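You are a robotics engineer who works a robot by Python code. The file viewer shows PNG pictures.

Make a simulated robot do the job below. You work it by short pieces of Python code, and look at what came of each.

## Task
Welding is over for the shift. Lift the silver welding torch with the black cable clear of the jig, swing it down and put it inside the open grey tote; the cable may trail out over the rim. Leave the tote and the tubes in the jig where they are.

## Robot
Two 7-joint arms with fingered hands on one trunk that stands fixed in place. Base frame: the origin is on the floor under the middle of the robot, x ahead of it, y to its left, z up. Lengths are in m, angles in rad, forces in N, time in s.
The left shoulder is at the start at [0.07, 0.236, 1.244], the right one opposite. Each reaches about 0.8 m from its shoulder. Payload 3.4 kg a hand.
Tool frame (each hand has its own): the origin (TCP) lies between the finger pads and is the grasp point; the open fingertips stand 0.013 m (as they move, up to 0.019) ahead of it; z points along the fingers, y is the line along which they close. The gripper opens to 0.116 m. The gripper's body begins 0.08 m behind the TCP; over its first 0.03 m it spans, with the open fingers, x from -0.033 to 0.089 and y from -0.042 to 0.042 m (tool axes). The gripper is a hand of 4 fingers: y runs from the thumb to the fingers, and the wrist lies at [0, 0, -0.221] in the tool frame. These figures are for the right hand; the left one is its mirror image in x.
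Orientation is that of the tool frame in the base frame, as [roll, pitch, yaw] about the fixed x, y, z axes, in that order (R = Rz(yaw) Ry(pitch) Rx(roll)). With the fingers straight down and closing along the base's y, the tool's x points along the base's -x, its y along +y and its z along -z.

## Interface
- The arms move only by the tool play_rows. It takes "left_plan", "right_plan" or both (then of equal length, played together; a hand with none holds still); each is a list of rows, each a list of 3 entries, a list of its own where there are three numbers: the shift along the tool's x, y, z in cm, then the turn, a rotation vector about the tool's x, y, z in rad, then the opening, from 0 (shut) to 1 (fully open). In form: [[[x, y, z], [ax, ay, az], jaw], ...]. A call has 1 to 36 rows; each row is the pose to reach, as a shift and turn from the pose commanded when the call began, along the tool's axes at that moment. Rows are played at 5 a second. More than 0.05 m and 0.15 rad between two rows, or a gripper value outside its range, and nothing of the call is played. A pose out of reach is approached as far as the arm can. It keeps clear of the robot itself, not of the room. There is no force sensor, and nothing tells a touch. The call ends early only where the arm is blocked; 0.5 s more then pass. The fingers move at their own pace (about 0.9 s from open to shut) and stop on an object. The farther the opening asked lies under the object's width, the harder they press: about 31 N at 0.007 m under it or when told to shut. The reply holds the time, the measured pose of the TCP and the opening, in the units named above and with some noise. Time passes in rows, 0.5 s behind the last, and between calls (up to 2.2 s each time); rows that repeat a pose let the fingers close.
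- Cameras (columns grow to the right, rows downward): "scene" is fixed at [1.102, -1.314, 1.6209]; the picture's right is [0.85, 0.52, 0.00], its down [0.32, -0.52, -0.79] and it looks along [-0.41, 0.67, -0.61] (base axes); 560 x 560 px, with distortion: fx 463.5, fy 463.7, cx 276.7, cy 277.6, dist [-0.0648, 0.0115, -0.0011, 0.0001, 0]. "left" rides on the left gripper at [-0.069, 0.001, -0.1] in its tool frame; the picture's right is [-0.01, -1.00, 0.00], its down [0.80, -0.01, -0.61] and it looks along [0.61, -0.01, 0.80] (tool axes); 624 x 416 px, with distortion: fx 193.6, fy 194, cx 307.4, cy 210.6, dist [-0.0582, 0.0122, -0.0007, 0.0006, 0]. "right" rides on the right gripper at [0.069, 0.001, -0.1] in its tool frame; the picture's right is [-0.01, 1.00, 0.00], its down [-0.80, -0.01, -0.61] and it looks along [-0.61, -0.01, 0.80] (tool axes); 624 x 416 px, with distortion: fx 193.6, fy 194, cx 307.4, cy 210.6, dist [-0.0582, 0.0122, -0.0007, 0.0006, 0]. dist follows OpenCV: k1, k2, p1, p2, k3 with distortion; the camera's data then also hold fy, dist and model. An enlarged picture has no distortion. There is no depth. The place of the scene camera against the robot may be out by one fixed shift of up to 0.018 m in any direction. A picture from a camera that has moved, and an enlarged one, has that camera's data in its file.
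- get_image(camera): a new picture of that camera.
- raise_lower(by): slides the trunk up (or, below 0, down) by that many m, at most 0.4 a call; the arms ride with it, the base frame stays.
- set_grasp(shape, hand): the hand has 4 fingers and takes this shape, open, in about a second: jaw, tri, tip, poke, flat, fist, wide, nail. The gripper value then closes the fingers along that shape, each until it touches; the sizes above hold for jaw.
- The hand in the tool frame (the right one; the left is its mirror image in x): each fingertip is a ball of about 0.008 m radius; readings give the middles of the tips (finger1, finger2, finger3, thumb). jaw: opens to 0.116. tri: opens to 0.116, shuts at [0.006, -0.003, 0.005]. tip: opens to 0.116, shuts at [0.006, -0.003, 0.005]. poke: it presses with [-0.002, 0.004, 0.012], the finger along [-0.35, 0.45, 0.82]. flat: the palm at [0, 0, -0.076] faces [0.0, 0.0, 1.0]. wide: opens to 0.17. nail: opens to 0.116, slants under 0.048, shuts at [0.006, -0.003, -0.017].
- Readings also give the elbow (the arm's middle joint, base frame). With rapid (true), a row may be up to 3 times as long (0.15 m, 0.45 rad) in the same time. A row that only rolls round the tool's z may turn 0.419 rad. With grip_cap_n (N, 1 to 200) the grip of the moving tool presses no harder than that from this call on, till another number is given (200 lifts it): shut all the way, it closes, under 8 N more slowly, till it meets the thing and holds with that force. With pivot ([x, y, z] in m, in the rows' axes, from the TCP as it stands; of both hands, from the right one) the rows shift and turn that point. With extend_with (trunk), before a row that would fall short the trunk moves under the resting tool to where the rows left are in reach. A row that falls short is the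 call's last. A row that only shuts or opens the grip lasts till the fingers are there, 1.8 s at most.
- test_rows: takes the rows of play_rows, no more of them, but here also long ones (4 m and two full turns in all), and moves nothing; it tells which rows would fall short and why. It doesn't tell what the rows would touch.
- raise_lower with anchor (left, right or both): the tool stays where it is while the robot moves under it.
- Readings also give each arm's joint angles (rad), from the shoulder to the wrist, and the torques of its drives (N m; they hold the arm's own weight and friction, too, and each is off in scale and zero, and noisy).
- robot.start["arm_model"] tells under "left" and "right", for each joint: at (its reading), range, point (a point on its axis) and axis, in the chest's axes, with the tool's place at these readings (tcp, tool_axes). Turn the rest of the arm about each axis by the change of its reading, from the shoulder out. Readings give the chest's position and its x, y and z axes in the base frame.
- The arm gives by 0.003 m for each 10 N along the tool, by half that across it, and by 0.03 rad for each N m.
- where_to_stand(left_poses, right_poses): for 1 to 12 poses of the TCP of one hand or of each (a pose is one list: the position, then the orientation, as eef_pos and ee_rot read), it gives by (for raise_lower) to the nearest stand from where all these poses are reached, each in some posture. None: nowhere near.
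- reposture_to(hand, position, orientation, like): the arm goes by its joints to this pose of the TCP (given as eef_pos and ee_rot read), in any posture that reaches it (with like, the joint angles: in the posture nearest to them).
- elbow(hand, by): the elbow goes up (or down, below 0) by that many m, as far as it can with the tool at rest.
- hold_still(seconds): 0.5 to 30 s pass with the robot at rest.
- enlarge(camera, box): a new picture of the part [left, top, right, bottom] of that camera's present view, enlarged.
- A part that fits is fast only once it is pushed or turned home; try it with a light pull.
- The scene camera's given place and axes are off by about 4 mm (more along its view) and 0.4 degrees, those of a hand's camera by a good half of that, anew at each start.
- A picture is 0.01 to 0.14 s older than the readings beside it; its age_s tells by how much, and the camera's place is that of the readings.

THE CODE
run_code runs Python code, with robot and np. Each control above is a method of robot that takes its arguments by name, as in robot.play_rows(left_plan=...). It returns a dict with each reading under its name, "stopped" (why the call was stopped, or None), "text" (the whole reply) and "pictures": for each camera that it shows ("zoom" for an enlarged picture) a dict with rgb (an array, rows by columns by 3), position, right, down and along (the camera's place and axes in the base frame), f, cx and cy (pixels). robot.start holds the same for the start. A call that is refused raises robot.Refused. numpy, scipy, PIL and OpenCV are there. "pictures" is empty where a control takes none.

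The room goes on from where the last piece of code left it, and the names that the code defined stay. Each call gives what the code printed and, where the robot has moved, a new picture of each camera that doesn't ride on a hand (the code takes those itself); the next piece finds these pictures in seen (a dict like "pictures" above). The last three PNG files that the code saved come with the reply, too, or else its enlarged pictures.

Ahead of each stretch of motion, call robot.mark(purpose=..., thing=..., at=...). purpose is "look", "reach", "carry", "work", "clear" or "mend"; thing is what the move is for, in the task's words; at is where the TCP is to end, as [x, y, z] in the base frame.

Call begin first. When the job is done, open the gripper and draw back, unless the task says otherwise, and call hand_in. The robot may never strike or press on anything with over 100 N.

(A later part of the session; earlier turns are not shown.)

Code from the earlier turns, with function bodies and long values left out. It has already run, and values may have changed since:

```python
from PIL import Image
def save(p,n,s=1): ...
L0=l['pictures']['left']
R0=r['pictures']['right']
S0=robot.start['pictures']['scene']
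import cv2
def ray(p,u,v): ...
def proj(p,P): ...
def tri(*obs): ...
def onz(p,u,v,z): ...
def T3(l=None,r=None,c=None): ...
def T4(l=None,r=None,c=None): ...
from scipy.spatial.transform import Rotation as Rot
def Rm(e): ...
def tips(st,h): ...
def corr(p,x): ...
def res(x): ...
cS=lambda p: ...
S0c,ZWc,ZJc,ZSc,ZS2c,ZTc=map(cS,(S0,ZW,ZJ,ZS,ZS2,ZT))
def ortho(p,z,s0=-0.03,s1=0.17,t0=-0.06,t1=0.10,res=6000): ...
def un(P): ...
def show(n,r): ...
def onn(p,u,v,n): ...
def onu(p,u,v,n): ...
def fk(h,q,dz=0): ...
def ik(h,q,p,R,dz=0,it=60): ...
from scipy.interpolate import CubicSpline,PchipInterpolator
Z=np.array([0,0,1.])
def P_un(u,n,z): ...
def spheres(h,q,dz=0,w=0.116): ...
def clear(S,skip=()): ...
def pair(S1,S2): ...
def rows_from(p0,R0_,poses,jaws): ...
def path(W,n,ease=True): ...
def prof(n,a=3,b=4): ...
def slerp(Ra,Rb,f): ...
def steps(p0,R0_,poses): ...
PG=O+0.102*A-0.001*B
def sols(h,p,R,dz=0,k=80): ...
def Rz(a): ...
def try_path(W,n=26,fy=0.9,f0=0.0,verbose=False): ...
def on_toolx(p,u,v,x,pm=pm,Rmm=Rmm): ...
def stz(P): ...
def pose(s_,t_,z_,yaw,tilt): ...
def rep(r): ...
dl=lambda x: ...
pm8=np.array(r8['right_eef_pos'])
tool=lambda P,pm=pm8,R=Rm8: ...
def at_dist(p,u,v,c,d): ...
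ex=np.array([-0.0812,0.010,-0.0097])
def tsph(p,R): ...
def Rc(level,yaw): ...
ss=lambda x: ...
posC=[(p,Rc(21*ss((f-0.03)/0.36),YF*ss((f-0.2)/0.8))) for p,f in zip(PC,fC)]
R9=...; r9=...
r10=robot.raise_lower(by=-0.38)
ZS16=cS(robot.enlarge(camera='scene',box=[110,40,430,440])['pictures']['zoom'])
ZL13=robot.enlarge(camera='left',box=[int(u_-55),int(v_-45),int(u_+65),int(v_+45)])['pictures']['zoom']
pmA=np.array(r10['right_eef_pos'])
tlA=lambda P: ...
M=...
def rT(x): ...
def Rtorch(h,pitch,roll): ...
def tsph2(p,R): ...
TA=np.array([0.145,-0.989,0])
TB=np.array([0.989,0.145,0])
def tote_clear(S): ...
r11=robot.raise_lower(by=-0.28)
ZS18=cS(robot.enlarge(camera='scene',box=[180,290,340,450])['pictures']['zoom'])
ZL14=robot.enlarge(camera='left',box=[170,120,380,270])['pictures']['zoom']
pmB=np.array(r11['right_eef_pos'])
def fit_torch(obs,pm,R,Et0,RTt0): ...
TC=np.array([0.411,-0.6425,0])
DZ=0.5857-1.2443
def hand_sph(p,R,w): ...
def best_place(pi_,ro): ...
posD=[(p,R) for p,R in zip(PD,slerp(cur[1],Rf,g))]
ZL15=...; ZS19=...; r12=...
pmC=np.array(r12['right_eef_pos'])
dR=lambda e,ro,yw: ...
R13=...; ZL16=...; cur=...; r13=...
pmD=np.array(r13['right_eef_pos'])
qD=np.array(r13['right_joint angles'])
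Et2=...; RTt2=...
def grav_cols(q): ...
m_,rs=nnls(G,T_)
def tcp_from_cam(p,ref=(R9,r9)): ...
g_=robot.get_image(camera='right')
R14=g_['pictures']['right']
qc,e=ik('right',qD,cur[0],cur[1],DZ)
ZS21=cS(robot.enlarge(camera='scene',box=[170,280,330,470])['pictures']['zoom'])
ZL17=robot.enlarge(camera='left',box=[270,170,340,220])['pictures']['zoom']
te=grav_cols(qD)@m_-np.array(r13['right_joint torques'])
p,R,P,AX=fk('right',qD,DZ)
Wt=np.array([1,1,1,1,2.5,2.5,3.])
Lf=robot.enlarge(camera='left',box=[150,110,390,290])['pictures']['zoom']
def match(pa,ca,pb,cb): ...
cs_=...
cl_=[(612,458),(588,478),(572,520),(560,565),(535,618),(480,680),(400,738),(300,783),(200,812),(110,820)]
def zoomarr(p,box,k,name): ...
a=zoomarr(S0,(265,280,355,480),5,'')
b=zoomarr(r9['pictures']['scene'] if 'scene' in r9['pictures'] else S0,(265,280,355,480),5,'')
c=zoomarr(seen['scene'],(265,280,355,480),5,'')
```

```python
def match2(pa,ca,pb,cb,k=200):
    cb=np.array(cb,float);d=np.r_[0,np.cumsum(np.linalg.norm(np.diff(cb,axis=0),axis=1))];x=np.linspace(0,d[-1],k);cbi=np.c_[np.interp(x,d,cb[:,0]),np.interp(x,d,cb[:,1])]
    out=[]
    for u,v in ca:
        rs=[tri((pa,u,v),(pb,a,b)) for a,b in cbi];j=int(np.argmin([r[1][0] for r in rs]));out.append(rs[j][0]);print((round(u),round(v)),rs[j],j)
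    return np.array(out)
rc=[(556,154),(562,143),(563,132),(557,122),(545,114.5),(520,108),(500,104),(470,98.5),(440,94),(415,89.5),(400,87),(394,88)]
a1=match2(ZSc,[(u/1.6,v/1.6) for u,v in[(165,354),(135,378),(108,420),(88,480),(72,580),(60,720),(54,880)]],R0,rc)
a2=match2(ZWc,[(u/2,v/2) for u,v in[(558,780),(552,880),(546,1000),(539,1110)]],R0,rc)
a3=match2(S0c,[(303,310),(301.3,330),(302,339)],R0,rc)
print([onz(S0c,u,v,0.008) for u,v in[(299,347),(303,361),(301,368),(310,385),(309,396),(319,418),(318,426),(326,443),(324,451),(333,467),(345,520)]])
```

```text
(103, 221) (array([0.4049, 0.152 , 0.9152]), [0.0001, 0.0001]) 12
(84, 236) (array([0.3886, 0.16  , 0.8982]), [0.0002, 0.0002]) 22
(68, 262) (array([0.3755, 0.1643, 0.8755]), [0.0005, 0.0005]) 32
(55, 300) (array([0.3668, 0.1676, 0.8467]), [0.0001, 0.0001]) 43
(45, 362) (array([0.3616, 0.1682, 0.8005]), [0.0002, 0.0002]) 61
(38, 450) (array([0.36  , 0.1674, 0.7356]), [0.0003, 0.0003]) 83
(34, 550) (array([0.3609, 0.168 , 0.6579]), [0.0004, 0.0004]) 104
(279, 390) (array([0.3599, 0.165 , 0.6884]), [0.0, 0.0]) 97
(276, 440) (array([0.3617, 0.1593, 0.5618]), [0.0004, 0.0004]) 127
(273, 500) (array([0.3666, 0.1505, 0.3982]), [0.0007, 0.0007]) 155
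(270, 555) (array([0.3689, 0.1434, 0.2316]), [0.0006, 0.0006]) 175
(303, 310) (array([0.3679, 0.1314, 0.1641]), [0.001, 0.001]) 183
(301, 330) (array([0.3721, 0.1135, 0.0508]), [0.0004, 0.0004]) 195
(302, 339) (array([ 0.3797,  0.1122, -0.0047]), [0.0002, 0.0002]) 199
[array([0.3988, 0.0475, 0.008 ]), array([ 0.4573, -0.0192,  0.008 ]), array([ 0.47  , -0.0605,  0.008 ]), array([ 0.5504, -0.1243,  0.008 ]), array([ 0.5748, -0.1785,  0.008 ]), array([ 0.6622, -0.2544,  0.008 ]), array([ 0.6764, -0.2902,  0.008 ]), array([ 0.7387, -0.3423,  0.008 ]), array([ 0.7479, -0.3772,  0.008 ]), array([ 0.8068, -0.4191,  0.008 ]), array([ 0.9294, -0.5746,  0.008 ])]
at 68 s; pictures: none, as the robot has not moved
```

```python
import time
ctrl=np.array([[1.18,-0.80,0.008],[0.93,-0.575,0.008],[0.745,-0.36,0.008],[0.56,-0.15,0.008],[0.46,-0.03,0.008],[0.40,0.055,0.008],[0.378,0.10,0.018],[0.371,0.115,0.055],[0.368,0.131,0.164],[0.3666,0.1505,0.398],[0.3609,0.166,0.66],[0.3616,0.1682,0.80],[0.3668,0.1676,0.8467],[0.3755,0.1643,0.8755],[0.3886,0.16,0.898],[0.4049,0.152,0.9152],[0.4257,0.1444,0.924]])
d=np.r_[0,np.cumsum(np.linalg.norm(np.diff(ctrl,axis=0),axis=1))];Ltot=d[-1]
sr=np.r_[np.arange(0,0.24,0.024),np.arange(0.24,1.3,0.042),np.arange(1.32,Ltot-0.05,0.08),Ltot]
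X0=PchipInterpolator(d,ctrl)(Ltot-sr[::-1]);E0=np.diff(X0,axis=0);NS=len(E0);ln=np.linalg.norm(E0,axis=1);print(NS,Ltot)
RT0=Rtorch(-24.7,1,7)
def sk(v):
    v=np.atleast_2d(v);S=np.zeros((len(v),3,3));S[:,0,1]=-v[:,2];S[:,0,2]=v[:,1];S[:,1,0]=v[:,2];S[:,1,2]=-v[:,0];S[:,2,0]=-v[:,1];S[:,2,1]=v[:,0];return S
TPts=np.array([(0.005,0,0),(0.025,0,0),(0.07,0,0),(0.085,0,0),(0.105,0,0),(0.125,0,0),(0.165,0,0),(0.206,0.0215,0),(0.235,0.046,0),(0.258,0.066,0),(0.088,0,0.0235),(0.1,0,0.0235)]+[(s_,t_,h) for s_ in(0.031,0.067) for t_ in(0.015,0.032) for h in(-0.018,0.018)])
TRad=np.array([0.009,0.0175,0.0175,0.0195,0.0195,0.013,0.007,0.009,0.009,0.008,0.003,0.003]+[0.003]*8)
COM=np.array([0.087,0.01,0])
FR=np.c_[TA,TB,Z]
walls=[((-0.203,-0.15,-1),(-0.183,0.15,0.18)),((0.183,-0.15,-1),(0.203,0.15,0.18)),((-0.2,-0.15,-1),(0.2,-0.131,0.18)),((-0.2,0.131,-1),(0.2,0.15,0.18))]
def contacts(X,r):
    out=[];Q=(X-TC)@FR
    ins=(np.abs(Q[:,0])<0.19)&(np.abs(Q[:,1])<0.14)
    pen=r+np.where(ins,0.006,0.001)-X[:,2]
    for j in np.nonzero(pen>0)[0]: out.append((j,Z,pen[j],0))
    for bi,(lo,hi,Qq,F_) in enumerate([(lo,hi,Q,FR) for lo,hi in walls]+[((-0.3,-0.13,-1),(0.13,0.13,0.165),X,np.eye(3))]):
        rr=r+(0.08 if bi==4 else 0);lo=np.array(lo);hi=np.array(hi)
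        D=Qq-np.clip(Qq,lo,hi);dist=np.linalg.norm(D,axis=1)
        for j in np.nonzero(dist<rr)[0]:
            if dist[j]>1e-9: out.append((j,F_@(D[j]/dist[j]),rr[j]-dist[j],bi+1))
            else:
                dd=np.r_[Qq[j]-lo,hi-Qq[j]];k=dd.argmin();out.append((j,F_[:,k%3]*(-1 if k<3 else 1),rr[j]+dd[k],bi+1))
    return out
class Rod:
    def __init__(s,EI=0.08,w=1.5,gam=0.8,W=5.0,mu=0.7):
        s.EI,s.w,s.gam,s.W,s.mu=EI,w,gam,W,mu;s.Q=np.tile(np.eye(3),(NS+1,1,1));s.anch={}
        s.k=EI/((np.r_[0,ln]+np.r_[ln,0])/2);t=np.r_[E0,E0[-1:]];t=t/np.linalg.norm(t,axis=1)[:,None]
        s.Sq=np.sqrt(s.k)[:,None,None]*(np.eye(3)-(1-np.sqrt(gam))*t[:,:,None]*t[:,None,:])
        # sample points: (segment index, rest offset)
        seg=[];of=[];rad=[];wt=[]
        for i in range(NS):
            m=4 if sr[::-1][i]<0.5 else 1
            for f in (np.arange(m)+0.5)/m: seg.append(i);of.append(E0[i]*f);rad.append(0.007);wt.append(w*ln[i]/m)
        s.nc=len(seg)
        for c,r in zip(TPts,TRad): seg.append(NS);of.append(RT0@c);rad.append(r);wt.append(0)
        seg+=[NS,NS];of+=[RT0@COM,np.zeros(3)];rad+=[-1,-1];wt+=[W,0]
        s.seg=np.array(seg);s.of=np.array(of);s.rad=np.array(rad);s.wt=np.array(wt)
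    def geo(s,Q):
        e=np.einsum('nij,nj->ni',Q[:NS],E0);X=X0[0]+np.r_[np.zeros((1,3)),np.cumsum(e,0)]
        o=np.einsum('nij,nj->ni',Q[s.seg],s.of);return e,X,o,X[s.seg]+o
    def ev(s,Q,hold,jac=True):
        e,X,o,Pp=s.geo(Q);Qp=np.r_[np.eye(3)[None],Q[:-1]]
        th=Rot.from_matrix(np.einsum('nji,njk->nik',Qp,Q)).as_rotvec();r1=np.einsum('nij,nj->ni',s.Sq,th)
        En=0.5*(r1**2).sum()+s.wt@Pp[:,2];n=3*(NS+1);cs=contacts(Pp,s.rad);kc=1e4
        rows=[];rs=[];Se=-sk(e)
        def Jp(j):
            J=np.zeros((3,NS+1,3));i=s.seg[j];J[:,:i]=Se[:i].transpose(1,0,2);J[:,i]=-sk(o[j])[0];return J.reshape(3,n)
        for j,nr,pen,_ in cs:
            rs.append([-np.sqrt(kc)*pen])
            if jac: rows.append(np.sqrt(kc)*nr@Jp(j)[None][0][None][0]*np.ones((1,1)))
        for j,(a,kt) in s.anch.items():
            rs.append(np.sqrt(kt)*(Pp[j]-a)[:2])
            if jac: rows.append(np.sqrt(kt)*Jp(j)[:2])
        if hold is not None:
            rs.append(np.sqrt(5e4)*(Pp[-1]-hold[0]));rs.append(np.sqrt(300)*Rot.from_matrix(Q[-1]@RT0@hold[1].T).as_rotvec())
            if jac:
                rows.append(np.sqrt(5e4)*Jp(len(Pp)-1));J=np.zeros((3,n));J[:,-3:]=np.sqrt(300)*np.eye(3);rows.append(J)
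        r2=np.concatenate(rs) if rs else np.zeros(0);En+=0.5*r2@r2
        if not jac: return En
        J1=np.zeros((NS+1,3,NS+1,3));Ji=np.eye(3)-0.5*sk(th)+sk(th)@sk(th)/12;Bk=s.Sq@Ji@Qp.transpose(0,2,1);ii=np.arange(NS+1)
        J1[ii,:,ii,:]=Bk;J1[ii[1:],:,ii[:-1],:]=-Bk[1:];J1=J1.reshape(n,n)
        J2=np.vstack(rows) if rows else np.zeros((0,n))
        wseg=np.bincount(s.seg,s.wt,NS+1);down=np.cumsum(wseg[::-1])[::-1]-wseg
        gg=np.zeros((NS+1,3));gg[:NS]=np.cross(e,Z)*down[:NS,None];np.add.at(gg,s.seg,np.cross(o,Z)*s.wt[:,None])
        return En,J1.T@r1.ravel()+J2.T@r2+gg.ravel(),J1.T@J1+J2.T@J2
    def solve(s,hold,it=25,maxstep=0.15):
        lam=1e-2
        for _ in range(it):
            En,g,H=s.ev(s.Q,hold)
            for _2 in range(12):
                dl=-np.linalg.solve(H+lam*np.eye(len(g)),g).reshape(-1,3);m=np.abs(dl).max()
                if m>maxstep: dl*=maxstep/m
                Qn=Rot.from_rotvec(dl).as_matrix()@s.Q;E2=s.ev(Qn,hold,False)
                if E2<En: s.Q=Qn;lam=max(lam/3,1e-3);break
                lam*=5
            else: break
            if En-E2<2e-7:break
    def fric(s,torch=False):
        Pp=s.geo(s.Q)[3];new={}
        for j,nr,pen,b in contacts(Pp,s.rad):
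            if b==0 and (j<s.nc or torch):
                Fm=s.mu*1e4*pen;a=s.anch.get(j,(Pp[j],0))[0];dv=Pp[j]-a;L_=np.linalg.norm(dv[:2]);u0=0.004
                if L_>u0:a=Pp[j]-dv*u0/L_
                new[j]=(a.copy(),Fm/u0)
        s.anch=new
    def pose(s): return s.geo(s.Q)[1][-1],s.Q[-1]@RT0
    def wrench(s,hold,about):
        x,R=s.pose();F=5e4*(x-hold[0]);Mm=300*Rot.from_matrix(R@hold[1].T).as_rotvec();return F,Mm+np.cross(x-about,F)
    def move(s,a,b,n=10):
        for f,R in zip(np.arange(1,n+1)/n,slerp(a[1],b[1],np.arange(1,n+1)/n)):
            s.solve((a[0]+(b[0]-a[0])*f,R),it=12);s.fric()
        s.solve(b,it=60)
    def copy(s):
        import copy;c=copy.copy(s);c.Q=s.Q.copy();c.anch=dict(s.anch);return c
p9=np.array(r9['right_eef_pos'])
HIST=[('r0',X0[-1],RT0,PG),('r8',np.array([0.4025,0.1355,0.969]),Rtorch(-29.4,20,5),pm8),('r9',p9+Rm(r9['right_ee_rot'])@ex,Rtorch(-109.4,-1,5),p9),
('r10',np.array([0.433,-0.202,0.685]),Rtorch(-90.5,-45.5,-20),pmA),('r11',np.array([0.433,-0.215,0.406]),Rtorch(-88.7,-54.8,-26),pmB),
('r11b',np.array([0.42,-0.34,0.39]),Rtorch(-82,-18.3,-18.3),pmB),('r12',np.array([0.409,-0.536,0.29]),Rtorch(-82,-18.3,-18.3),pmC),('r13',np.array([0.406,-0.56,0.122]),Rtorch(-78,-13,-41),pmD)]
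def replay(**kw):
    rod=Rod(**kw);rod.solve(HIST[0][1:3]);rod.fric();sh={}
    for a,b in zip(HIST,HIST[1:]):
        rod.move(a[1:3],b[1:3],n=12 if b[0]=='r13' else 8);F,Mm=rod.wrench(b[1:3],b[3]);sh[b[0]]=rod.geo(rod.Q)[1];print(b[0],F.round(1),Mm.round(2))
    return rod,sh
t0=time.time();rod,sh=replay();print(time.time()-t0)
def ov(p,X,box=None,col=(255,0,0)):
    im=p['rgb'].copy()
    for u,v in proj(p,X):
        if abs(u)<3000 and abs(v)<3000: cv2.circle(im,(int(u),int(v)),2,col,-1)
    return im
def showfit(sh):
    Image.fromarray(np.vstack([np.hstack([ov(ZS16,sh['r10']),ov(ZS18,sh['r11'])]),np.hstack([ov(ZS19,sh['r12']),ov(ZS21,sh['r13'])])])).save('c1.png')
    Image.fromarray(np.vstack([np.hstack([ov(ZL13,sh['r10']),ov(ZL14,sh['r11'])]),np.hstack([ov(ZL15,sh['r12']),ov(Lf,sh['r13'])])])).save('c2.png')
showfit(sh)
```

```text
46 2.151754173251296
r8 [-0.   0.  -6.7] [-0.02 -0.12  0.  ]
r9 [-0.1  0.3 -6.7] [-0.1   0.01  0.09]
r10 [-0.1 -0.4 -4.4] [ 0.25 -0.05  0.09]
r11 [-0.1 -0.7 -3.7] [0.5  0.09 0.11]
r11b [ 0.1 -1.6 -3.2] [1.29 0.29 0.17]
r12 [ 0.3 -1.9 -3.8] [0.66 0.14 0.1 ]
r13 [ 1.9 -5.1  1.6] [1.63 1.18 0.09]
4.138606548309326
at 68 s; pictures: c1.png, c2.png
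```

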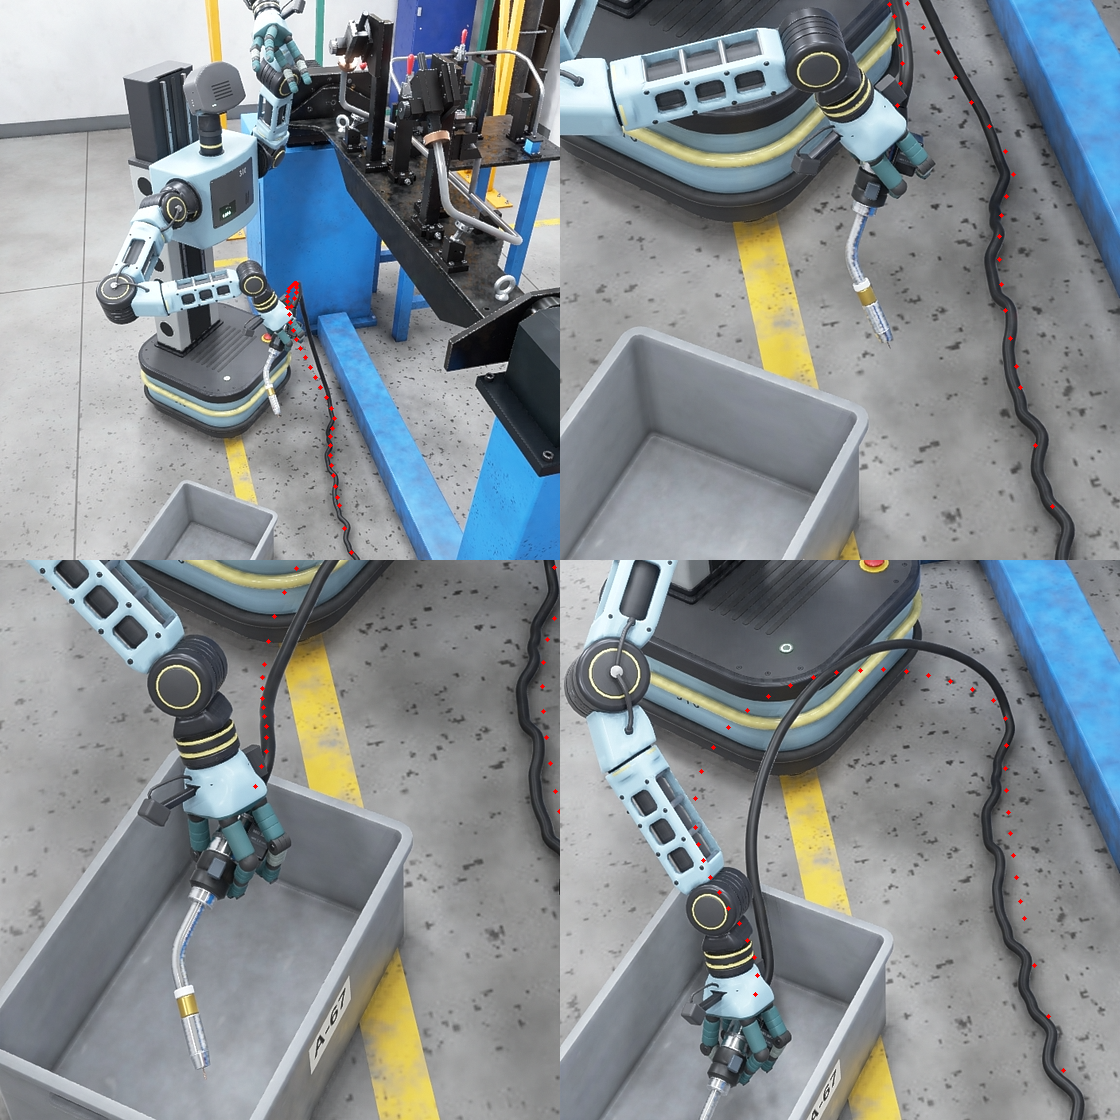

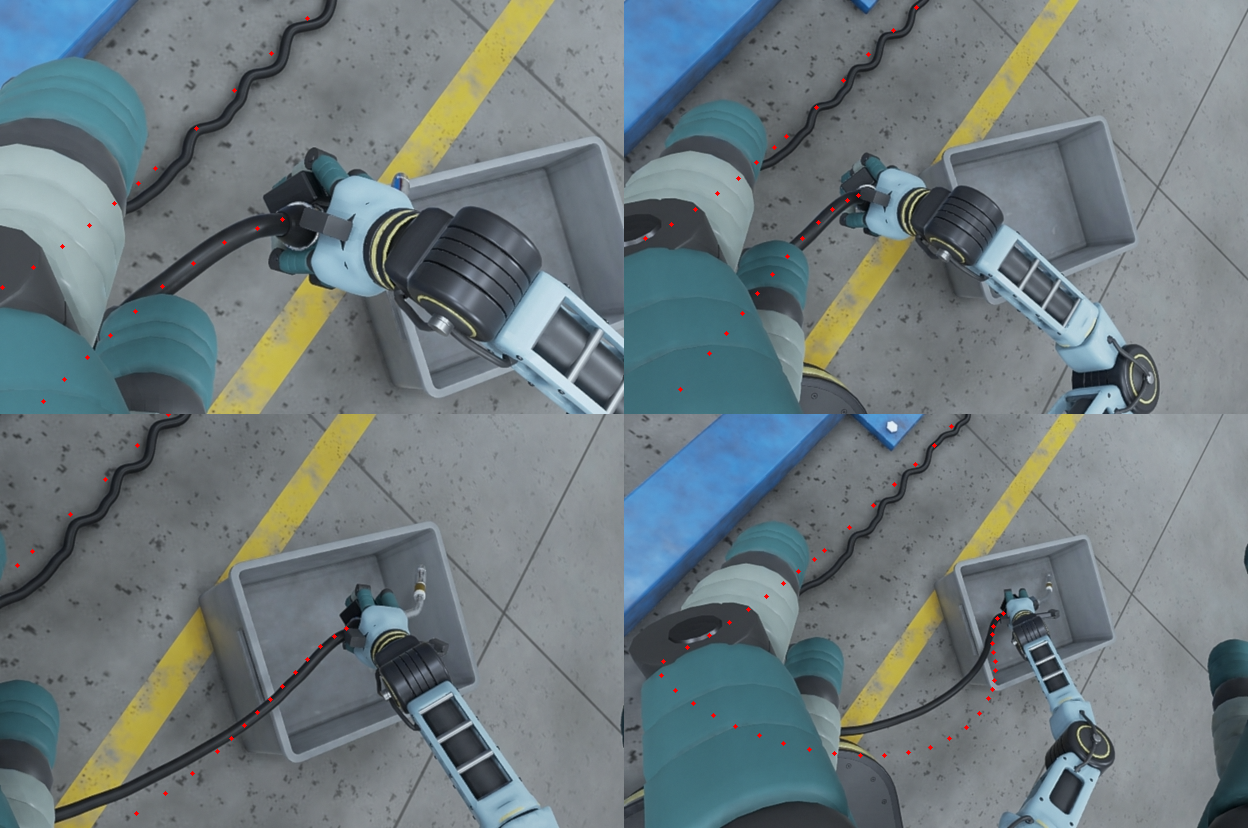

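```python
def hpr(R): return np.degrees([np.arctan2(R[1,0],R[0,0]),np.arcsin(np.clip(R[2,0],-1,1)),np.arctan2(R[2,1],R[2,2])]).round(0)
def release(rod,n=25,tf=False):
    c=rod.copy();E_0=c.ev(c.Q,None,False)
    for _ in range(n): c.solve(None,it=6,maxstep=0.04);c.fric(torch=tf)
    c.solve(None,it=40,maxstep=0.04)
    x,R=c.pose();Pp=c.geo(c.Q)[3][c.nc:-2];Qq=(Pp-TC)@FR
    return c,'exit %s hpr %s top %.3f comz %.3f a[%.2f %.2f] b[%.2f %.2f] dE %.2f'%(x.round(3),hpr(R),(Pp[:,2]+TRad).max(),(x+R@COM)[2],Qq[:,0].min(),Qq[:,0].max(),Qq[:,1].min(),Qq[:,1].max(),E_0-c.ev(c.Q,None,False))
rods={}
for kw in[dict(EI=0.16,w=2.0,gam=0.8,W=6.0),dict(EI=0.16,w=2.0,gam=1.0,W=6.0,mu=1.0),dict(EI=0.16,w=1.2,gam=0.6,W=6.5,mu=1.0)]:
    print(kw);rod,sh=replay(**kw);rods[len(rods)]=(rod,sh)
    print(' release now:',release(rod)[1])
Image.fromarray(np.vstack([np.hstack([ov(ZS19,rods[i][1]['r12']) for i in range(3)]),np.hstack([ov(ZS21,rods[i][1]['r13']) for i in range(3)])])).save('c1.png')
```

```text
{'EI': 0.16, 'w': 2.0, 'gam': 0.8, 'W': 6.0}
r8 [-0.1  0.1 -8.3] [ 0.01 -0.13  0.  ]
r9 [-0.1  0.5 -8.3] [-0.1   0.    0.17]
r10 [-0.  -0.8 -4.3] [ 0.48 -0.05  0.14]
r11 [-0.1 -1.6 -3. ] [0.96 0.24 0.22]
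r11b [ 0.2 -3.2 -2.2] [1.84 0.62 0.32]
r12 [ 0.5 -3.5 -3.4] [1.28 0.32 0.21]
r13 [  3.6 -10.3   8.4] [3.39 2.44 0.15]
 release now: exit [ 0.329 -0.761  0.159] hpr [  2. -48.  88.] top 0.165 comz 0.102 a[0.09 0.14] b[-0.10 0.12] dE 2.11
{'EI': 0.16, 'w': 2.0, 'gam': 1.0, 'W': 6.0, 'mu': 1.0}
r8 [-0.1  0.1 -8.3] [ 0.01 -0.13  0.  ]
r9 [-0.   0.5 -8.3] [-0.1  -0.02  0.18]
r10 [-0.  -0.7 -4.4] [ 0.48 -0.08  0.14]
r11 [-0.1 -1.6 -3. ] [0.96 0.21 0.23]
r11b [ 0.2 -3.1 -2.1] [1.88 0.58 0.32]
r12 [ 0.4 -3.6 -3.3] [1.33 0.26 0.25]
r13 [  3.6 -10.6   8.5] [3.52 2.44 0.2 ]
 release now: exit [ 0.331 -0.78   0.159] hpr [  2. -47.  90.] top 0.164 comz 0.101 a[0.11 0.16] b[-0.10 0.12] dE 2.21
{'EI': 0.16, 'w': 1.2, 'gam': 0.6, 'W': 6.5, 'mu': 1.0}
r8 [-0.1  0.1 -7.9] [ 0.05 -0.03 -0.  ]
r9 [-0.1  0.4 -7.9] [ 0.03 -0.01  0.14]
r10 [ 0.  -0.8 -4.5] [ 0.55 -0.01  0.1 ]
r11 [-0.1 -1.7 -3.3] [0.99 0.28 0.22]
r11b [ 0.2 -3.2 -2.6] [1.87 0.67 0.3 ]
r12 [ 0.4 -3.3 -3.7] [1.29 0.41 0.17]
r13 [ 3.6 -8.9  3.6] [2.5  2.1  0.14]
 release now: exit [ 0.516 -0.662  0.042] hpr [-131.    6. -125.] top 0.072 comz 0.042 a[0.03 0.18] b[-0.12 0.10] dE 1.57
at 68 s; pictures: c1.png
```

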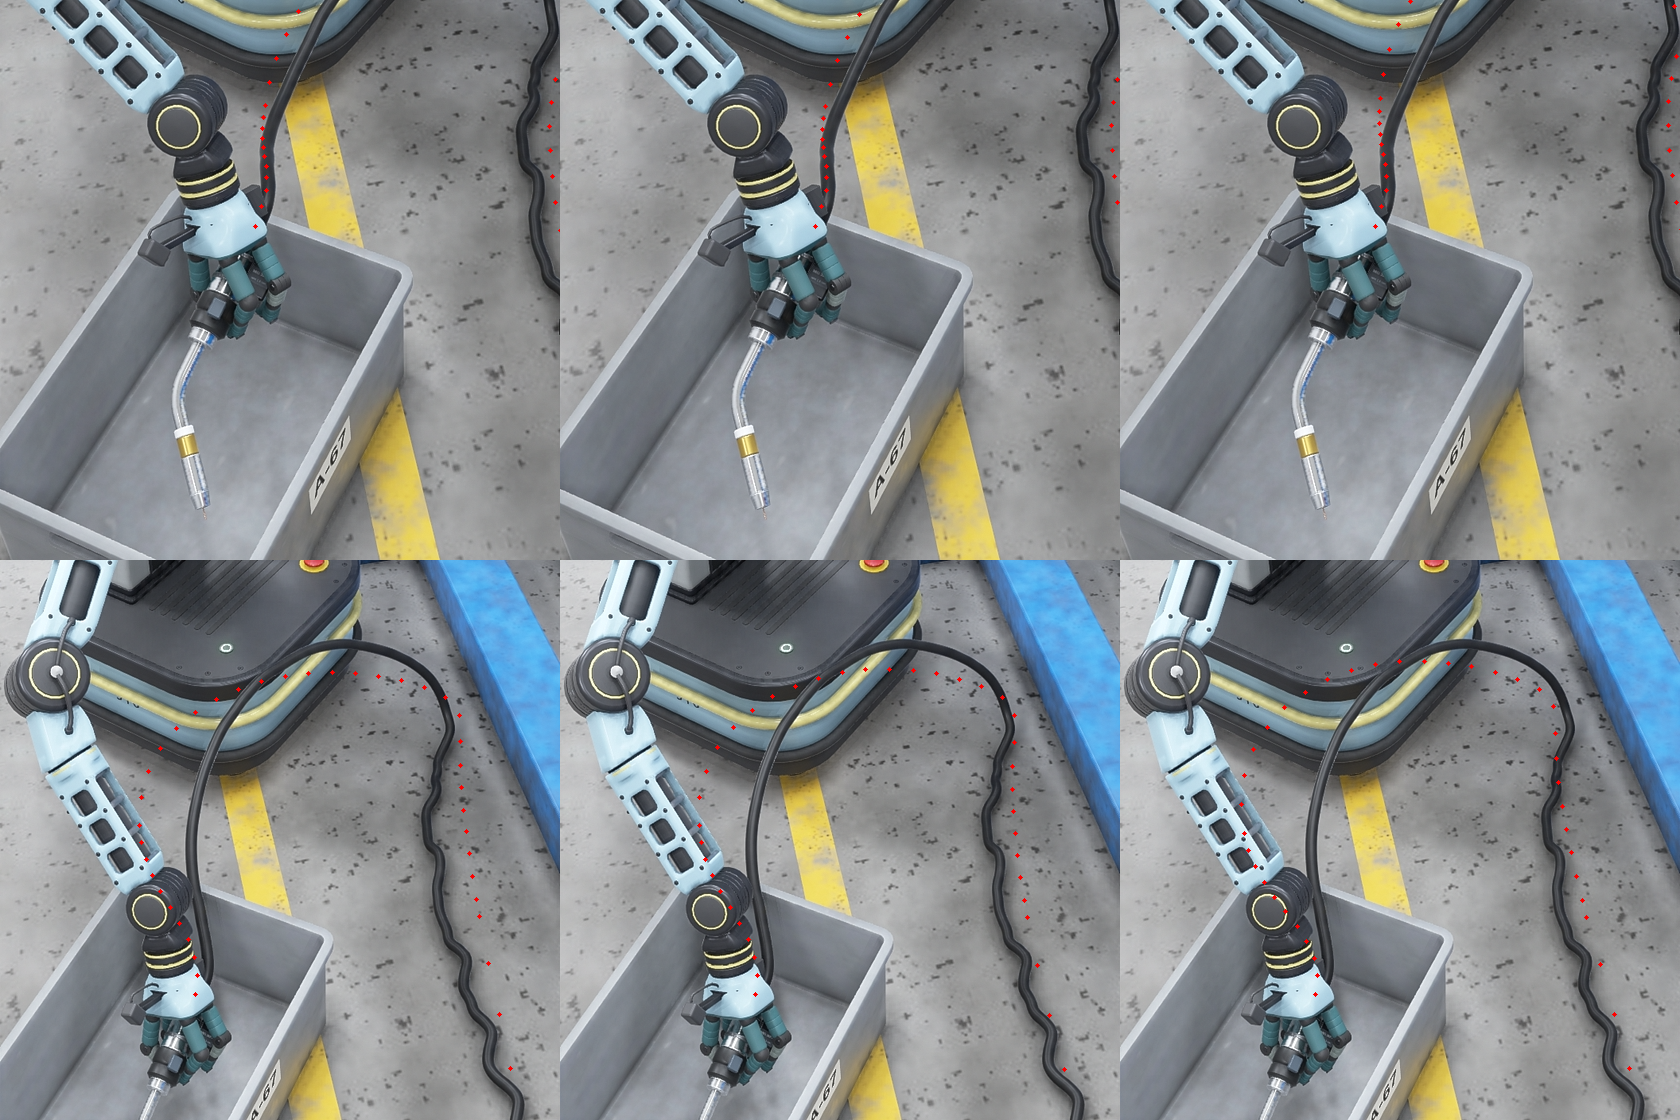

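```python
import os
print(os.cpu_count())
rod,sh=replay(EI=0.16,w=1.6,gam=0.8,W=6.3,mu=1.0)
H13=HIST[-1][1:3]
def goto(rod,a,steps_):
    c=rod.copy()
    for b in steps_:
        ang_=Rot.from_matrix(b[1]@a[1].T).magnitude();c.move(a,b,n=int(max(2,ang_/0.2,np.linalg.norm(b[0]-a[0])/0.04)));a=b
    return c
def Eel(c): return c.ev(c.Q,None,False)
print('E now',Eel(rod))
up=(np.array([0.41,-0.56,0.27]),Rtorch(-78,-40,-60));rU=goto(rod,H13,[up]);print('E up',Eel(rU),[x.round(2) for x in rU.wrench(up,up[0])])
mid=(np.array([0.41,-0.58,0.27]),Rtorch(-78,-30,-150));rM=goto(rU,up,[mid]);print('E mid',Eel(rM))
t0=time.time()
for h,e in[(-82,(0.42,-0.53)),(-50,(0.36,-0.54)),(-115,(0.48,-0.55)),(0,(0.30,-0.60)),(30,(0.33,-0.72)),(98,(0.43,-0.76)),(-150,(0.52,-0.58))]:
    hs=np.linspace(-78,h,4)[1:]
    st_=[(np.array([e[0],e[1],0.27]),Rtorch(x,-20,-175)) for x in hs]+[(np.array([e[0],e[1],0.036]),Rtorch(h,0,-175))]
    c=goto(rM,mid,st_);F,Mm=c.wrench(st_[-1],st_[-1][0]+st_[-1][1]@COM)
    print(h,'E %.2f'%Eel(c),F.round(1),Mm.round(2),release(c,n=15,tf=True)[1],round(time.time()-t0))
```

```text
2
r8 [-0.1  0.1 -8.2] [ 0.03 -0.08 -0.  ]
r9 [-0.1  0.5 -8.1] [-0.03 -0.01  0.16]
r10 [ 0.  -0.8 -4.5] [ 0.52 -0.04  0.12]
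r11 [-0.1 -1.7 -3.2] [0.99 0.25 0.22]
r11b [ 0.2 -3.2 -2.3] [1.89 0.64 0.32]
r12 [ 0.4 -3.4 -3.5] [1.33 0.35 0.2 ]
r13 [ 3.5 -9.9  5.7] [2.98 2.27 0.24]
E now 3.2290561280594945
E up 2.4829340379849083 [array([ 0.5 , -0.86, -5.85]), array([ 0.74, -0.22, -0.2 ])]
E mid 3.813527951356355
-82 E 2.55 [ 2.3 -4.8 -6.3] [ 0.31 -0.17 -0.9 ] exit [ 0.489 -0.549  0.036] hpr [-122.   -0. -161.] top 0.056 comz 0.033 a[-0.08 0.08] b[-0.12 0.09] dE 0.66 3
-50 E 3.35 [ 3.2 -1.  -5.6] [ 0.51 -0.29 -0.73] exit [ 0.3   -0.802  0.215] hpr [-15. -58.  31.] top 0.220 comz 0.144 a[0.11 0.18] b[-0.13 0.04] dE 1.62 6
-115 E 2.03 [ 1.3 -0.6 -7.1] [-0.41 -0.15 -0.65] exit [ 0.492 -0.554  0.037] hpr [-123.    0. -158.] top 0.058 comz 0.034 a[-0.08 0.08] b[-0.12 0.09] dE 0.17 7
0 E 7.93 [10.1  0.5 -6.6] [ -0.39   0.92 -16.89] exit [ 0.318 -0.666  0.022] hpr [ -25.   33. -123.] top 0.129 comz 0.063 a[0.01 0.18] b[-0.09 0.09] dE 2.25 11
30 E 3.33 [145.9  13.8  -9.7] [-0.77  0.55 -0.51] exit [ 0.355 -0.72   0.068] hpr [ 32. -19. 134.] top 0.094 comz 0.046 a[0.00 0.09] b[-0.06 0.19] dE 1.32 13
98 E 4.49 [ 0.4  2.8 -6.3] [ 0.05 -0.71 -0.67] exit [ 0.377 -0.742  0.048] hpr [ 69. -12. 140.] top 0.078 comz 0.036 a[-0.11 0.09] b[-0.05 0.12] dE 0.48 17
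-150 E 3.70 [-229.   -34.2   -6.6] [ 0.73 -4.76  5.2 ] exit [ 0.496 -0.578  0.041] hpr [-139.    1. -146.] top 0.063 comz 0.037 a[-0.07 0.04] b[-0.15 0.09] dE 1.84 18
at 68 s; pictures: none, as the robot has not moved
```

```python
Et,RTt=Et2,RTt2
SH=np.array([0.067,-0.237])
zt=RTt.T@Z   # tool z in torch frame
pit0=-np.degrees(np.arcsin(zt[0]));rol0=np.degrees(np.arctan2(-zt[1],-zt[2]));print(pit0,rol0)
Wl=np.array([w[0] for w in walls]);Wh=np.array([w[1] for w in walls])
def wallc(C,r):
    Q=((C-TC)@FR)[...,None,:];return (np.linalg.norm(Q-np.clip(Q,Wl,Wh),axis=-1).min(-1)-r).min(-1)
def feas(Rt,wo=0.08,mt=0.012,mh=0.012):
    Rh_=Rt@RTt.T;TP=TPts@Rt.T
    HS=hand_sph(np.zeros(3),Rh_,wo);HC=np.array([s[0] for s in HS])-Rh_@Et;Hr=np.array([s[1] for s in HS])
    z=max(0.009-(TP[:,2]-TRad).min(),0.01-(HC[:,2]-Hr).min())
    a,b=np.meshgrid(np.arange(-0.15,0.16,0.015),np.arange(-0.12,0.121,0.015));Ex=TC+a.reshape(-1,1)*TA+b.reshape(-1,1)*TB+z*Z
    C=Ex[:,None]+TP;Q=(C-TC)@FR
    ok=(np.abs(Q[...,0]).max(1)<0.175)&(np.abs(Q[...,1]).max(1)<0.122)&(wallc(C,TRad)>mt)&(wallc(Ex[:,None]+HC,Hr)>mh)
    Wr=Ex+HC[0];ok&=np.hypot(np.linalg.norm(Wr[:,:2]-SH,axis=1),np.maximum(0,0.50-Wr[:,2]))<0.575
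    return Ex[ok]
def base(h): 
    Rt=Rtorch(h,pit0,rol0);return (TC+Z*0.30-Rt@np.array([0.12,0.02,0])*[1,1,0],Rt)
BS={};c=goto(rod,H13,[base(-80)]);BS[-80]=c
for seq_ in(range(-100,-281,-20),range(-60,61,20)):
    hp=-80
    for h in seq_: BS[h]=goto(BS[hp],base(hp),[base(h)]);hp=h
for h in sorted(BS): print(h,round(Eel(BS[h]),2),BS[h].wrench(base(h),base(h)[0])[1].round(2),end=' | ')
cands=[]
for h in range(-280,61,20):
    for pi_ in(-65,-50,-38,-25,-12):
        for ro in(-45,-65,-85,-105,-125):
            Rt=Rtorch(h,pi_,ro);tilt_=np.degrees(np.arccos(-(Rt@zt)[2]))
            if tilt_>50: continue
            Ex=feas(Rt)
            if len(Ex): cands.append((h,pi_,ro,Ex))
print(len(cands));print({h:[(c[1],c[2]) for c in cands if c[0]==h and c[2]<=-85] for h in range(-280,61,20)})
```

```text
-38.01566998811782 -64.66567040080696
-280 3.23 [-0.41 -0.06  0.7 ] | -260 2.99 [-0.39 -0.16  0.65] | -240 2.76 [-0.35 -0.27  0.55] | -220 2.57 [-0.27 -0.37  0.41] | -200 2.43 [-0.15 -0.46  0.22] | -180 2.38 [ 0.06 -0.55 -0.03] | -160 2.45 [ 0.39 -0.57 -0.24] | -140 2.57 [ 0.73 -0.45 -0.1 ] | -120 2.61 [ 0.74 -0.34  0.02] | -100 2.67 [ 0.71 -0.34  0.04] | -80 2.74 [ 0.76 -0.27 -0.24] | -60 2.81 [ 0.8  -0.23 -0.38] | -40 3.0 [ 0.92 -0.17 -0.59] | -20 3.24 [ 1.1  -0.09 -0.63] | 0 3.45 [ 1.27  0.1  -0.52] | 20 3.62 [ 1.3   0.46 -0.52] | 40 3.84 [ 1.03  0.85 -1.05] | 60 4.26 [ 0.45  1.14 -1.57] | 332
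{-280: [(-65, -85), (-65, -105), (-65, -125), (-50, -85), (-50, -105), (-50, -125), (-38, -85), (-38, -105), (-38, -125), (-25, -85), (-25, -105)], -260: [(-65, -85), (-65, -105), (-65, -125), (-50, -85), (-50, -105), (-50, -125), (-38, -85), (-38, -105), (-38, -125), (-25, -85), (-25, -105)], -240: [(-65, -85), (-65, -105), (-65, -125), (-50, -85), (-50, -105), (-50, -125), (-38, -85), (-38, -105), (-38, -125), (-25, -85)], -220: [(-65, -85), (-65, -105), (-65, -125), (-50, -85), (-50, -105), (-50, -125), (-38, -85), (-38, -105)], -200: [(-65, -85), (-65, -105), (-65, -125), (-50, -85), (-50, -105), (-50, -125), (-38, -85), (-38, -105), (-25, -85)], -180: [(-65, -85), (-65, -105), (-65, -125), (-50, -85), (-50, -105), (-50, -125), (-38, -85), (-38, -105)], -160: [(-65, -85), (-65, -105), (-65, -125), (-50, -85), (-50, -105), (-50, -125), (-38, -85)], -140: [(-65, -85), (-65, -105), (-65, -125), (-50, -85), (-50, -105), (-50, -125), (-38, -85), (-38, -105), (-25, -85)], -120: [(-65, -85), (-65, -105), (-65, -125), (-50, -85), (-50, -105), (-50, -125), (-38, -85), (-38, -105), (-25, -85), (-25, -105), (-12, -85)], -100: [(-65, -85), (-65, -105), (-65, -125), (-50, -85), (-50, -105), (-50, -125), (-38, -85), (-38, -105), (-38, -125), (-25, -85), (-25, -105), (-12, -85), (-12, -105)], -80: [(-65, -85), (-65, -105), (-65, -125), (-50, -85), (-50, -105), (-50, -125), (-38, -85), (-38, -105), (-38, -125), (-25, -85), (-25, -105), (-12, -85), (-12, -105)], -60: [(-65, -85), (-65, -105), (-65, -125), (-50, -85), (-50, -105), (-50, -125), (-38, -85), (-38, -105), (-38, -125), (-25, -85), (-25, -105), (-12, -85), (-12, -105)], -40: [(-65, -85), (-65, -105), (-65, -125), (-50, -85), (-50, -105), (-50, -125), (-38, -85), (-38, -105), (-38, -125), (-25, -85), (-25, -105), (-12, -85),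 (-12, -105)], -20: [(-65, -85), (-65, -105), (-65, -125), (-50, -85), (-50, -105), (-50, -125), (-38, -85), (-38, -105), (-38, -125), (-25, -85), (-25, -105)], 0: [(-65, -85), (-65, -105), (-65, -125), (-50, -85), (-50, -105), (-50, -125), (-38, -85), (-38, -105), (-38, -125), (-25, -85)], 20: [(-65, -85), (-65, -105), (-65, -125), (-50, -85), (-50, -105), (-50, -125), (-38, -85), (-38, -105), (-38, -125), (-25, -85)], 40: [(-65, -85), (-65, -105), (-65, -125), (-50, -85), (-50, -105), (-50, -125), (-38, -85), (-38, -105), (-38, -125), (-25, -85), (-25, -105)], 60: [(-65, -85), (-65, -105), (-65, -125), (-50, -85), (-50, -105), (-50, -125), (-38, -85), (-38, -105), (-38, -125), (-25, -85), (-25, -105), (-12, -85)]}
at 68 s; pictures: none, as the robot has not moved
```

```python
RES=[];t0=time.time()
for h,pi_,ro,Ex in cands:
    if h>-100 or ro>-65 or h<-260: continue
    Rt=Rtorch(h,pi_,ro)
    for e in {tuple(Ex[np.argmin(np.linalg.norm(Ex-Ex.mean(0),axis=1))])}:
        e=np.array(e);c=goto(BS[h],base(h),[(e,Rt)]);RES.append((Eel(c),h,pi_,ro,e,c,len(Ex)))
    if time.time()-t0>100: print('cut',h);break
RES.sort(key=lambda r:r[0])
for r in RES[:30]:
    F,Mm=r[5].wrench((r[4],Rtorch(*r[1:4])),r[4]+Rtorch(*r[1:4])@COM);print('%.2f'%r[0],r[1:4],r[4].round(3),r[6],F.round(1),Mm.round(2))
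print(time.time()-t0)
```

```text
1.70 (-200, -25, -65) [ 0.491 -0.57   0.18 ] 2 [ 0.8 -0.3 -6.7] [ 0.    0.01 -0.11]
1.76 (-220, -25, -65) [ 0.468 -0.619  0.18 ] 1 [ 0.9  1.2 -7.1] [-0.04  0.11  0.34]
1.77 (-200, -25, -85) [ 0.476 -0.572  0.186] 1 [ 0.8 -0.5 -6.5] [-0.04 -0.02 -0.17]
1.88 (-200, -38, -65) [ 0.483 -0.617  0.223] 19 [ 0.6  0.4 -6.7] [-0.03 -0.01  0.1 ]
1.92 (-200, -38, -85) [ 0.479 -0.587  0.228] 25 [ 0.5 -0.3 -6.5] [-0.03 -0.06 -0.07]
1.92 (-180, -38, -65) [ 0.481 -0.602  0.223] 25 [ 0.8 -0.6 -6.2] [ 0.12 -0.1  -0.24]
1.94 (-220, -38, -105) [ 0.441 -0.638  0.226] 12 [ 0.1  0.3 -6.8] [-0.22 -0.07  0.13]
1.94 (-200, -38, -105) [ 0.449 -0.591  0.226] 8 [ 0.4 -0.5 -6.5] [-0.07 -0.11 -0.12]
1.95 (-220, -38, -85) [ 0.453 -0.621  0.228] 29 [ 0.3  0.6 -6.8] [-0.15 -0.01  0.23]
1.95 (-240, -38, -125) [ 0.413 -0.657  0.218] 1 [-0.   0.4 -7.1] [-0.35 -0.09  0.16]
1.96 (-240, -25, -85) [ 0.401 -0.674  0.186] 2 [ 0.   1.1 -6.8] [-0.16 -0.09  0.46]
1.98 (-220, -38, -65) [ 0.456 -0.636  0.223] 27 [ 0.4  1.1 -6.8] [-0.07  0.02  0.39]
1.99 (-180, -38, -85) [ 0.476 -0.572  0.228] 16 [ 0.7 -1.1 -6. ] [ 0.2  -0.14 -0.33]
2.00 (-220, -50, -125) [ 0.424 -0.625  0.249] 14 [ 0.1 -0.1 -6.8] [-0.23 -0.13 -0.01]
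2.00 (-160, -25, -65) [ 0.489 -0.555  0.18 ] 4 [ 1.6 -1.8 -6. ] [ 0.25 -0.15 -0.83]
2.01 (-180, -50, -65) [ 0.466 -0.604  0.253] 68 [ 0.5 -0.5 -6.1] [ 0.14 -0.11 -0.13]
2.01 (-200, -50, -85) [ 0.453 -0.621  0.257] 58 [ 0.2 -0.1 -6.5] [-0.05 -0.09  0.03]
2.01 (-200, -50, -65) [ 0.456 -0.636  0.253] 63 [ 0.3  0.4 -6.6] [-0.04 -0.05  0.18]
2.02 (-240, -50, -125) [ 0.426 -0.64   0.249] 42 [-0.   0.3 -7. ] [-0.31 -0.09  0.14]
2.02 (-220, -50, -105) [ 0.424 -0.625  0.256] 59 [ 0.1  0.1 -6.8] [-0.2  -0.08  0.1 ]
2.03 (-200, -50, -105) [ 0.449 -0.591  0.256] 37 [ 0.3 -0.5 -6.4] [-0.04 -0.13 -0.09]
2.03 (-180, -38, -105) [ 0.459 -0.56   0.226] 1 [ 0.5 -1.1 -6. ] [ 0.16 -0.17 -0.29]
2.03 (-220, -65, -125) [ 0.407 -0.613  0.274] 65 [ 0.1 -0.3 -6.6] [-0.13 -0.16 -0.03]
2.03 (-240, -38, -105) [ 0.415 -0.672  0.226] 31 [-0.1  0.7 -7. ] [-0.29 -0.06  0.32]
2.04 (-260, -38, -125) [ 0.415 -0.672  0.218] 14 [-0.2  0.6 -7.2] [-0.39 -0.07  0.29]
2.04 (-200, -50, -125) [ 0.417 -0.581  0.249] 6 [ 0.3 -0.5 -6.5] [-0.09 -0.18 -0.16]
2.04 (-240, -65, -125) [ 0.411 -0.642  0.274] 113 [-0.1  0.1 -6.9] [-0.24 -0.11  0.12]
2.05 (-260, -25, -105) [ 0.388 -0.691  0.184] 5 [-0.2  0.9 -7.1] [-0.3  -0.09  0.44]
2.05 (-160, -38, -65) [ 0.479 -0.587  0.223] 25 [ 1.  -1.5 -5.6] [ 0.41 -0.17 -0.52]
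2.05 (-180, -65, -65) [ 0.424 -0.625  0.276] 105 [ 0.2 -0.4 -6.2] [ 0.1  -0.14  0.  ]
26.47809600830078
at 68 s; pictures: none, as the robot has not moved
```

```python
def trace(rod,n=30,tf=True,mu=None):
    c=rod.copy();out=[]
    for i in range(n):
        c.solve(None,it=3,maxstep=0.04);c.fric(torch=tf);x,R=c.pose();out.append((x,R,Eel(c)))
    return c,out
t0=time.time()
for key in[(-200,-25,-65),(-220,-25,-65),(-200,-38,-65),(-220,-38,-85),(-240,-25,-85),(-180,-38,-65)]:
    r=[r for r in RES if r[1:4]==key][0]
    print(key,r[4].round(3))
    print('  nofric',release(r[5],n=15,tf=False)[1]);print('  fric  ',release(r[5],n=25,tf=True)[1],round(time.time()-t0))
r=[r for r in RES if r[1:4]==(-200,-38,-65)][0]
c,out=trace(r[5],n=24,tf=False)
for x,R,E_ in out[:14]: print(x.round(3),hpr(R),(x+R@np.array([0.08,0,0])).round(3),(x+R@np.array(M['end'])).round(3),round(E_,2))
```

```text
(-200, -25, -65) [ 0.491 -0.57   0.18 ]
  nofric exit [ 0.494 -0.582  0.175] hpr [154. -24. -67.] top 0.182 comz 0.131 a[-0.14 -0.03] b[-0.10 0.09] dE 0.03
  fric   exit [ 0.492 -0.575  0.176] hpr [158. -25. -62.] top 0.183 comz 0.131 a[-0.14 -0.04] b[-0.11 0.09] dE 0.03 1
(-220, -25, -65) [ 0.468 -0.619  0.18 ]
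  nofric exit [ 0.477 -0.584  0.17 ] hpr [148. -22. -75.] top 0.178 comz 0.128 a[-0.18 -0.04] b[-0.10 0.07] dE 0.09
  fric   exit [ 0.496 -0.587  0.176] hpr [151. -25. -65.] top 0.183 comz 0.131 a[-0.15 -0.03] b[-0.09 0.09] dE 0.09 1
(-200, -38, -65) [ 0.483 -0.617  0.223]
  nofric exit [ 0.527 -0.589  0.183] hpr [163. -28. -54.] top 0.190 comz 0.135 a[-0.10 -0.01] b[-0.08 0.12] dE 0.21
  fric   exit [ 0.521 -0.616  0.179] hpr [162. -27. -59.] top 0.186 comz 0.133 a[-0.08 0.01] b[-0.09 0.11] dE 0.22 2
(-220, -38, -85) [ 0.453 -0.621  0.228]
  nofric exit [ 0.483 -0.583  0.169] hpr [149. -22. -79.] top 0.178 comz 0.128 a[-0.18 -0.04] b[-0.10 0.08] dE 0.29
  fric   exit [ 0.492 -0.633  0.159] hpr [ 150.  -19. -103.] top 0.168 comz 0.121 a[-0.15 -0.00] b[-0.08 0.08] dE 0.28 3
(-240, -25, -85) [ 0.401 -0.674  0.186]
  nofric exit [ 0.45  -0.676  0.041] hpr [ 146.    3. -144.] top 0.065 comz 0.039 a[-0.18 0.04] b[-0.12 0.03] dE 0.61
  fric   exit [ 0.456 -0.68   0.04 ] hpr [ 145.    2. -146.] top 0.064 comz 0.038 a[-0.18 0.04] b[-0.11 0.04] dE 0.61 4
(-180, -38, -65) [ 0.481 -0.602  0.223]
  nofric exit [ 0.512 -0.591  0.178] hpr [161. -26. -60.] top 0.185 comz 0.132 a[-0.11 -0.02] b[-0.09 0.10] dE 0.25
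  fric   exit [ 0.522 -0.622  0.18 ] hpr [171. -28. -53.] top 0.186 comz 0.132 a[-0.05 0.02] b[-0.09 0.11] dE 0.24 5
[ 0.484 -0.617  0.22 ] [160. -38. -65.] [ 0.425 -0.595  0.171] [ 0.318 -0.586  0.014] 1.87
[ 0.525 -0.628  0.197] [162. -30. -67.] [ 0.459 -0.607  0.156] [ 0.335 -0.593  0.014] 1.75
[ 0.538 -0.632  0.186] [162. -27. -67.] [ 0.47  -0.61   0.149] [ 0.338 -0.595  0.014] 1.7
[ 0.537 -0.631  0.185] [163. -27. -67.] [ 0.469 -0.61   0.149] [ 0.337 -0.595  0.014] 1.7
[ 0.515 -0.626  0.179] [160. -25. -68.] [ 0.447 -0.602  0.145] [ 0.311 -0.58   0.014] 1.69
[ 0.517 -0.626  0.177] [160. -25. -68.] [ 0.448 -0.602  0.143] [ 0.312 -0.58   0.014] 1.68
[ 0.514 -0.607  0.177] [159. -25. -67.] [ 0.446 -0.581  0.143] [ 0.31  -0.555  0.014] 1.67
[ 0.512 -0.593  0.177] [158. -25. -65.] [ 0.445 -0.565  0.143] [ 0.309 -0.539  0.014] 1.66
[ 0.511 -0.587  0.178] [158. -26. -61.] [ 0.444 -0.56   0.143] [ 0.307 -0.541  0.014] 1.66
[ 0.511 -0.586  0.178] [159. -26. -59.] [ 0.444 -0.56   0.143] [ 0.306 -0.543  0.014] 1.66
[ 0.511 -0.586  0.178] [159. -26. -59.] [ 0.444 -0.56   0.143] [ 0.306 -0.544  0.014] 1.66
[ 0.511 -0.586  0.178] [159. -26. -59.] [ 0.444 -0.56   0.143] [ 0.306 -0.544  0.014] 1.66
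[ 0.511 -0.586  0.178] [159. -26. -59.] [ 0.444 -0.56   0.143] [ 0.306 -0.544  0.014] 1.66
[ 0.511 -0.586  0.178] [159. -26. -59.] [ 0.444 -0.56   0.143] [ 0.306 -0.544  0.014] 1.66
at 68 s; pictures: none, as the robot has not moved
```

```python
t0=time.time();RES2=[]
for h in(-230,-245,-260,-275):
    hb=int(round(h/20)*20)
    for pi_,ro in[(-12,-75),(-12,-90),(-20,-70),(-20,-85),(-20,-100),(-30,-80),(-30,-95),(-30,-110)]:
        Rt=Rtorch(h,pi_,ro);Ex=feas(Rt,mt=0.010,mh=0.010)
        if not len(Ex): continue
        e=Ex[np.argmin(np.linalg.norm(Ex-Ex.mean(0),axis=1))];c=goto(BS[hb],base(hb),[(e,Rt)])
        F,Mm=c.wrench((e,Rt),e+Rt@COM)
        print((h,pi_,ro),len(Ex),e.round(3),'tilt',round(np.degrees(np.arccos(-(Rt@zt)[2]))),'E %.2f'%Eel(c),Mm.round(2),'->',release(c,n=15,tf=True)[1]);RES2.append((h,pi_,ro,e,c))
print(time.time()-t0)
```

```text
(-230, -30, -80) 11 [ 0.443 -0.653  0.202] tilt 15 E 1.94 [-0.14 -0.02  0.41] -> exit [ 0.464 -0.695  0.04 ] hpr [ 143.    2. -149.] top 0.062 comz 0.037 a[-0.16 0.06] b[-0.10 0.05] dE 0.58
(-230, -30, -95) 5 [ 0.413 -0.657  0.203] tilt 26 E 1.92 [-0.21 -0.06  0.3 ] -> exit [ 0.468 -0.667  0.039] hpr [ 150.    1. -152.] top 0.061 comz 0.036 a[-0.17 0.03] b[-0.11 0.05] dE 0.56
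(-245, -30, -80) 18 [ 0.415 -0.672  0.202] tilt 15 E 2.08 [-0.15 -0.07  0.53] -> exit [ 0.48  -0.679  0.037] hpr [ 145.    0. -157.] top 0.058 comz 0.034 a[-0.18 0.04] b[-0.08 0.07] dE 0.72
(-245, -30, -95) 9 [ 0.403 -0.689  0.203] tilt 26 E 2.04 [-0.24 -0.08  0.44] -> exit [ 0.475 -0.686  0.038] hpr [ 144.    1. -154.] top 0.059 comz 0.035 a[-0.17 0.05] b[-0.09 0.06] dE 0.68
(-245, -30, -110) 3 [ 0.401 -0.674  0.2  ] tilt 38 E 1.97 [-0.31 -0.07  0.32] -> exit [ 0.462 -0.702  0.035] hpr [ 137.   -2. -169.] top 0.052 comz 0.030 a[-0.18 0.06] b[-0.07 0.05] dE 0.63
(-260, -30, -80) 18 [ 0.403 -0.689  0.202] tilt 15 E 2.24 [-0.16 -0.11  0.6 ] -> exit [ 0.464 -0.708  0.035] hpr [ 134.   -2. -169.] top 0.052 comz 0.030 a[-0.18 0.07] b[-0.06 0.05] dE 0.91
(-260, -30, -95) 18 [ 0.403 -0.689  0.203] tilt 26 E 2.16 [-0.25 -0.08  0.51] -> exit [ 0.478 -0.709  0.035] hpr [ 132.   -2. -169.] top 0.052 comz 0.030 a[-0.18 0.07] b[-0.04 0.07] dE 0.84
(-260, -30, -110) 15 [ 0.403 -0.689  0.2  ] tilt 38 E 2.07 [-0.33 -0.07  0.4 ] -> exit [ 0.425 -0.733  0.05 ] hpr [101. -13. 144.] top 0.078 comz 0.036 a[-0.17 0.09] b[-0.01 0.04] dE 0.93
(-275, -20, -85) 1 [ 0.36  -0.711  0.167] tilt 25 E 2.25 [-0.2  -0.19  0.57] -> exit [ 0.348 -0.74   0.05 ] hpr [105. -11. 167.] top 0.071 comz 0.036 a[-0.17 0.08] b[-0.09 -0.04] dE 1.04
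(-275, -20, -100) 2 [ 0.375 -0.708  0.166] tilt 35 E 2.15 [-0.29 -0.14  0.5 ] -> exit [ 0.38  -0.733  0.051] hpr [ 99. -13. 156.] top 0.076 comz 0.036 a[-0.17 0.08] b[-0.05 0.01] dE 1.02
(-275, -30, -80) 25 [ 0.403 -0.689  0.202] tilt 15 E 2.40 [-0.17 -0.11  0.64] -> exit [ 0.443 -0.731  0.047] hpr [111. -12. 141.] top 0.077 comz 0.035 a[-0.17 0.09] b[-0.02 0.05] dE 1.23
(-275, -30, -95) 29 [ 0.405 -0.704  0.203] tilt 26 E 2.32 [-0.27 -0.09  0.56] -> exit [ 0.426 -0.732  0.049] hpr [ 97. -13. 144.] top 0.078 comz 0.036 a[-0.17 0.09] b[0.00 0.06] dE 1.25
(-275, -30, -110) 27 [ 0.39  -0.706  0.2  ] tilt 38 E 2.20 [-0.36 -0.09  0.46] -> exit [ 0.404 -0.737  0.051] hpr [ 98. -13. 149.] top 0.078 comz 0.036 a[-0.17 0.09] b[-0.02 0.04] dE 1.10
11.153889417648315
at 68 s; pictures: none, as the robot has not moved
```

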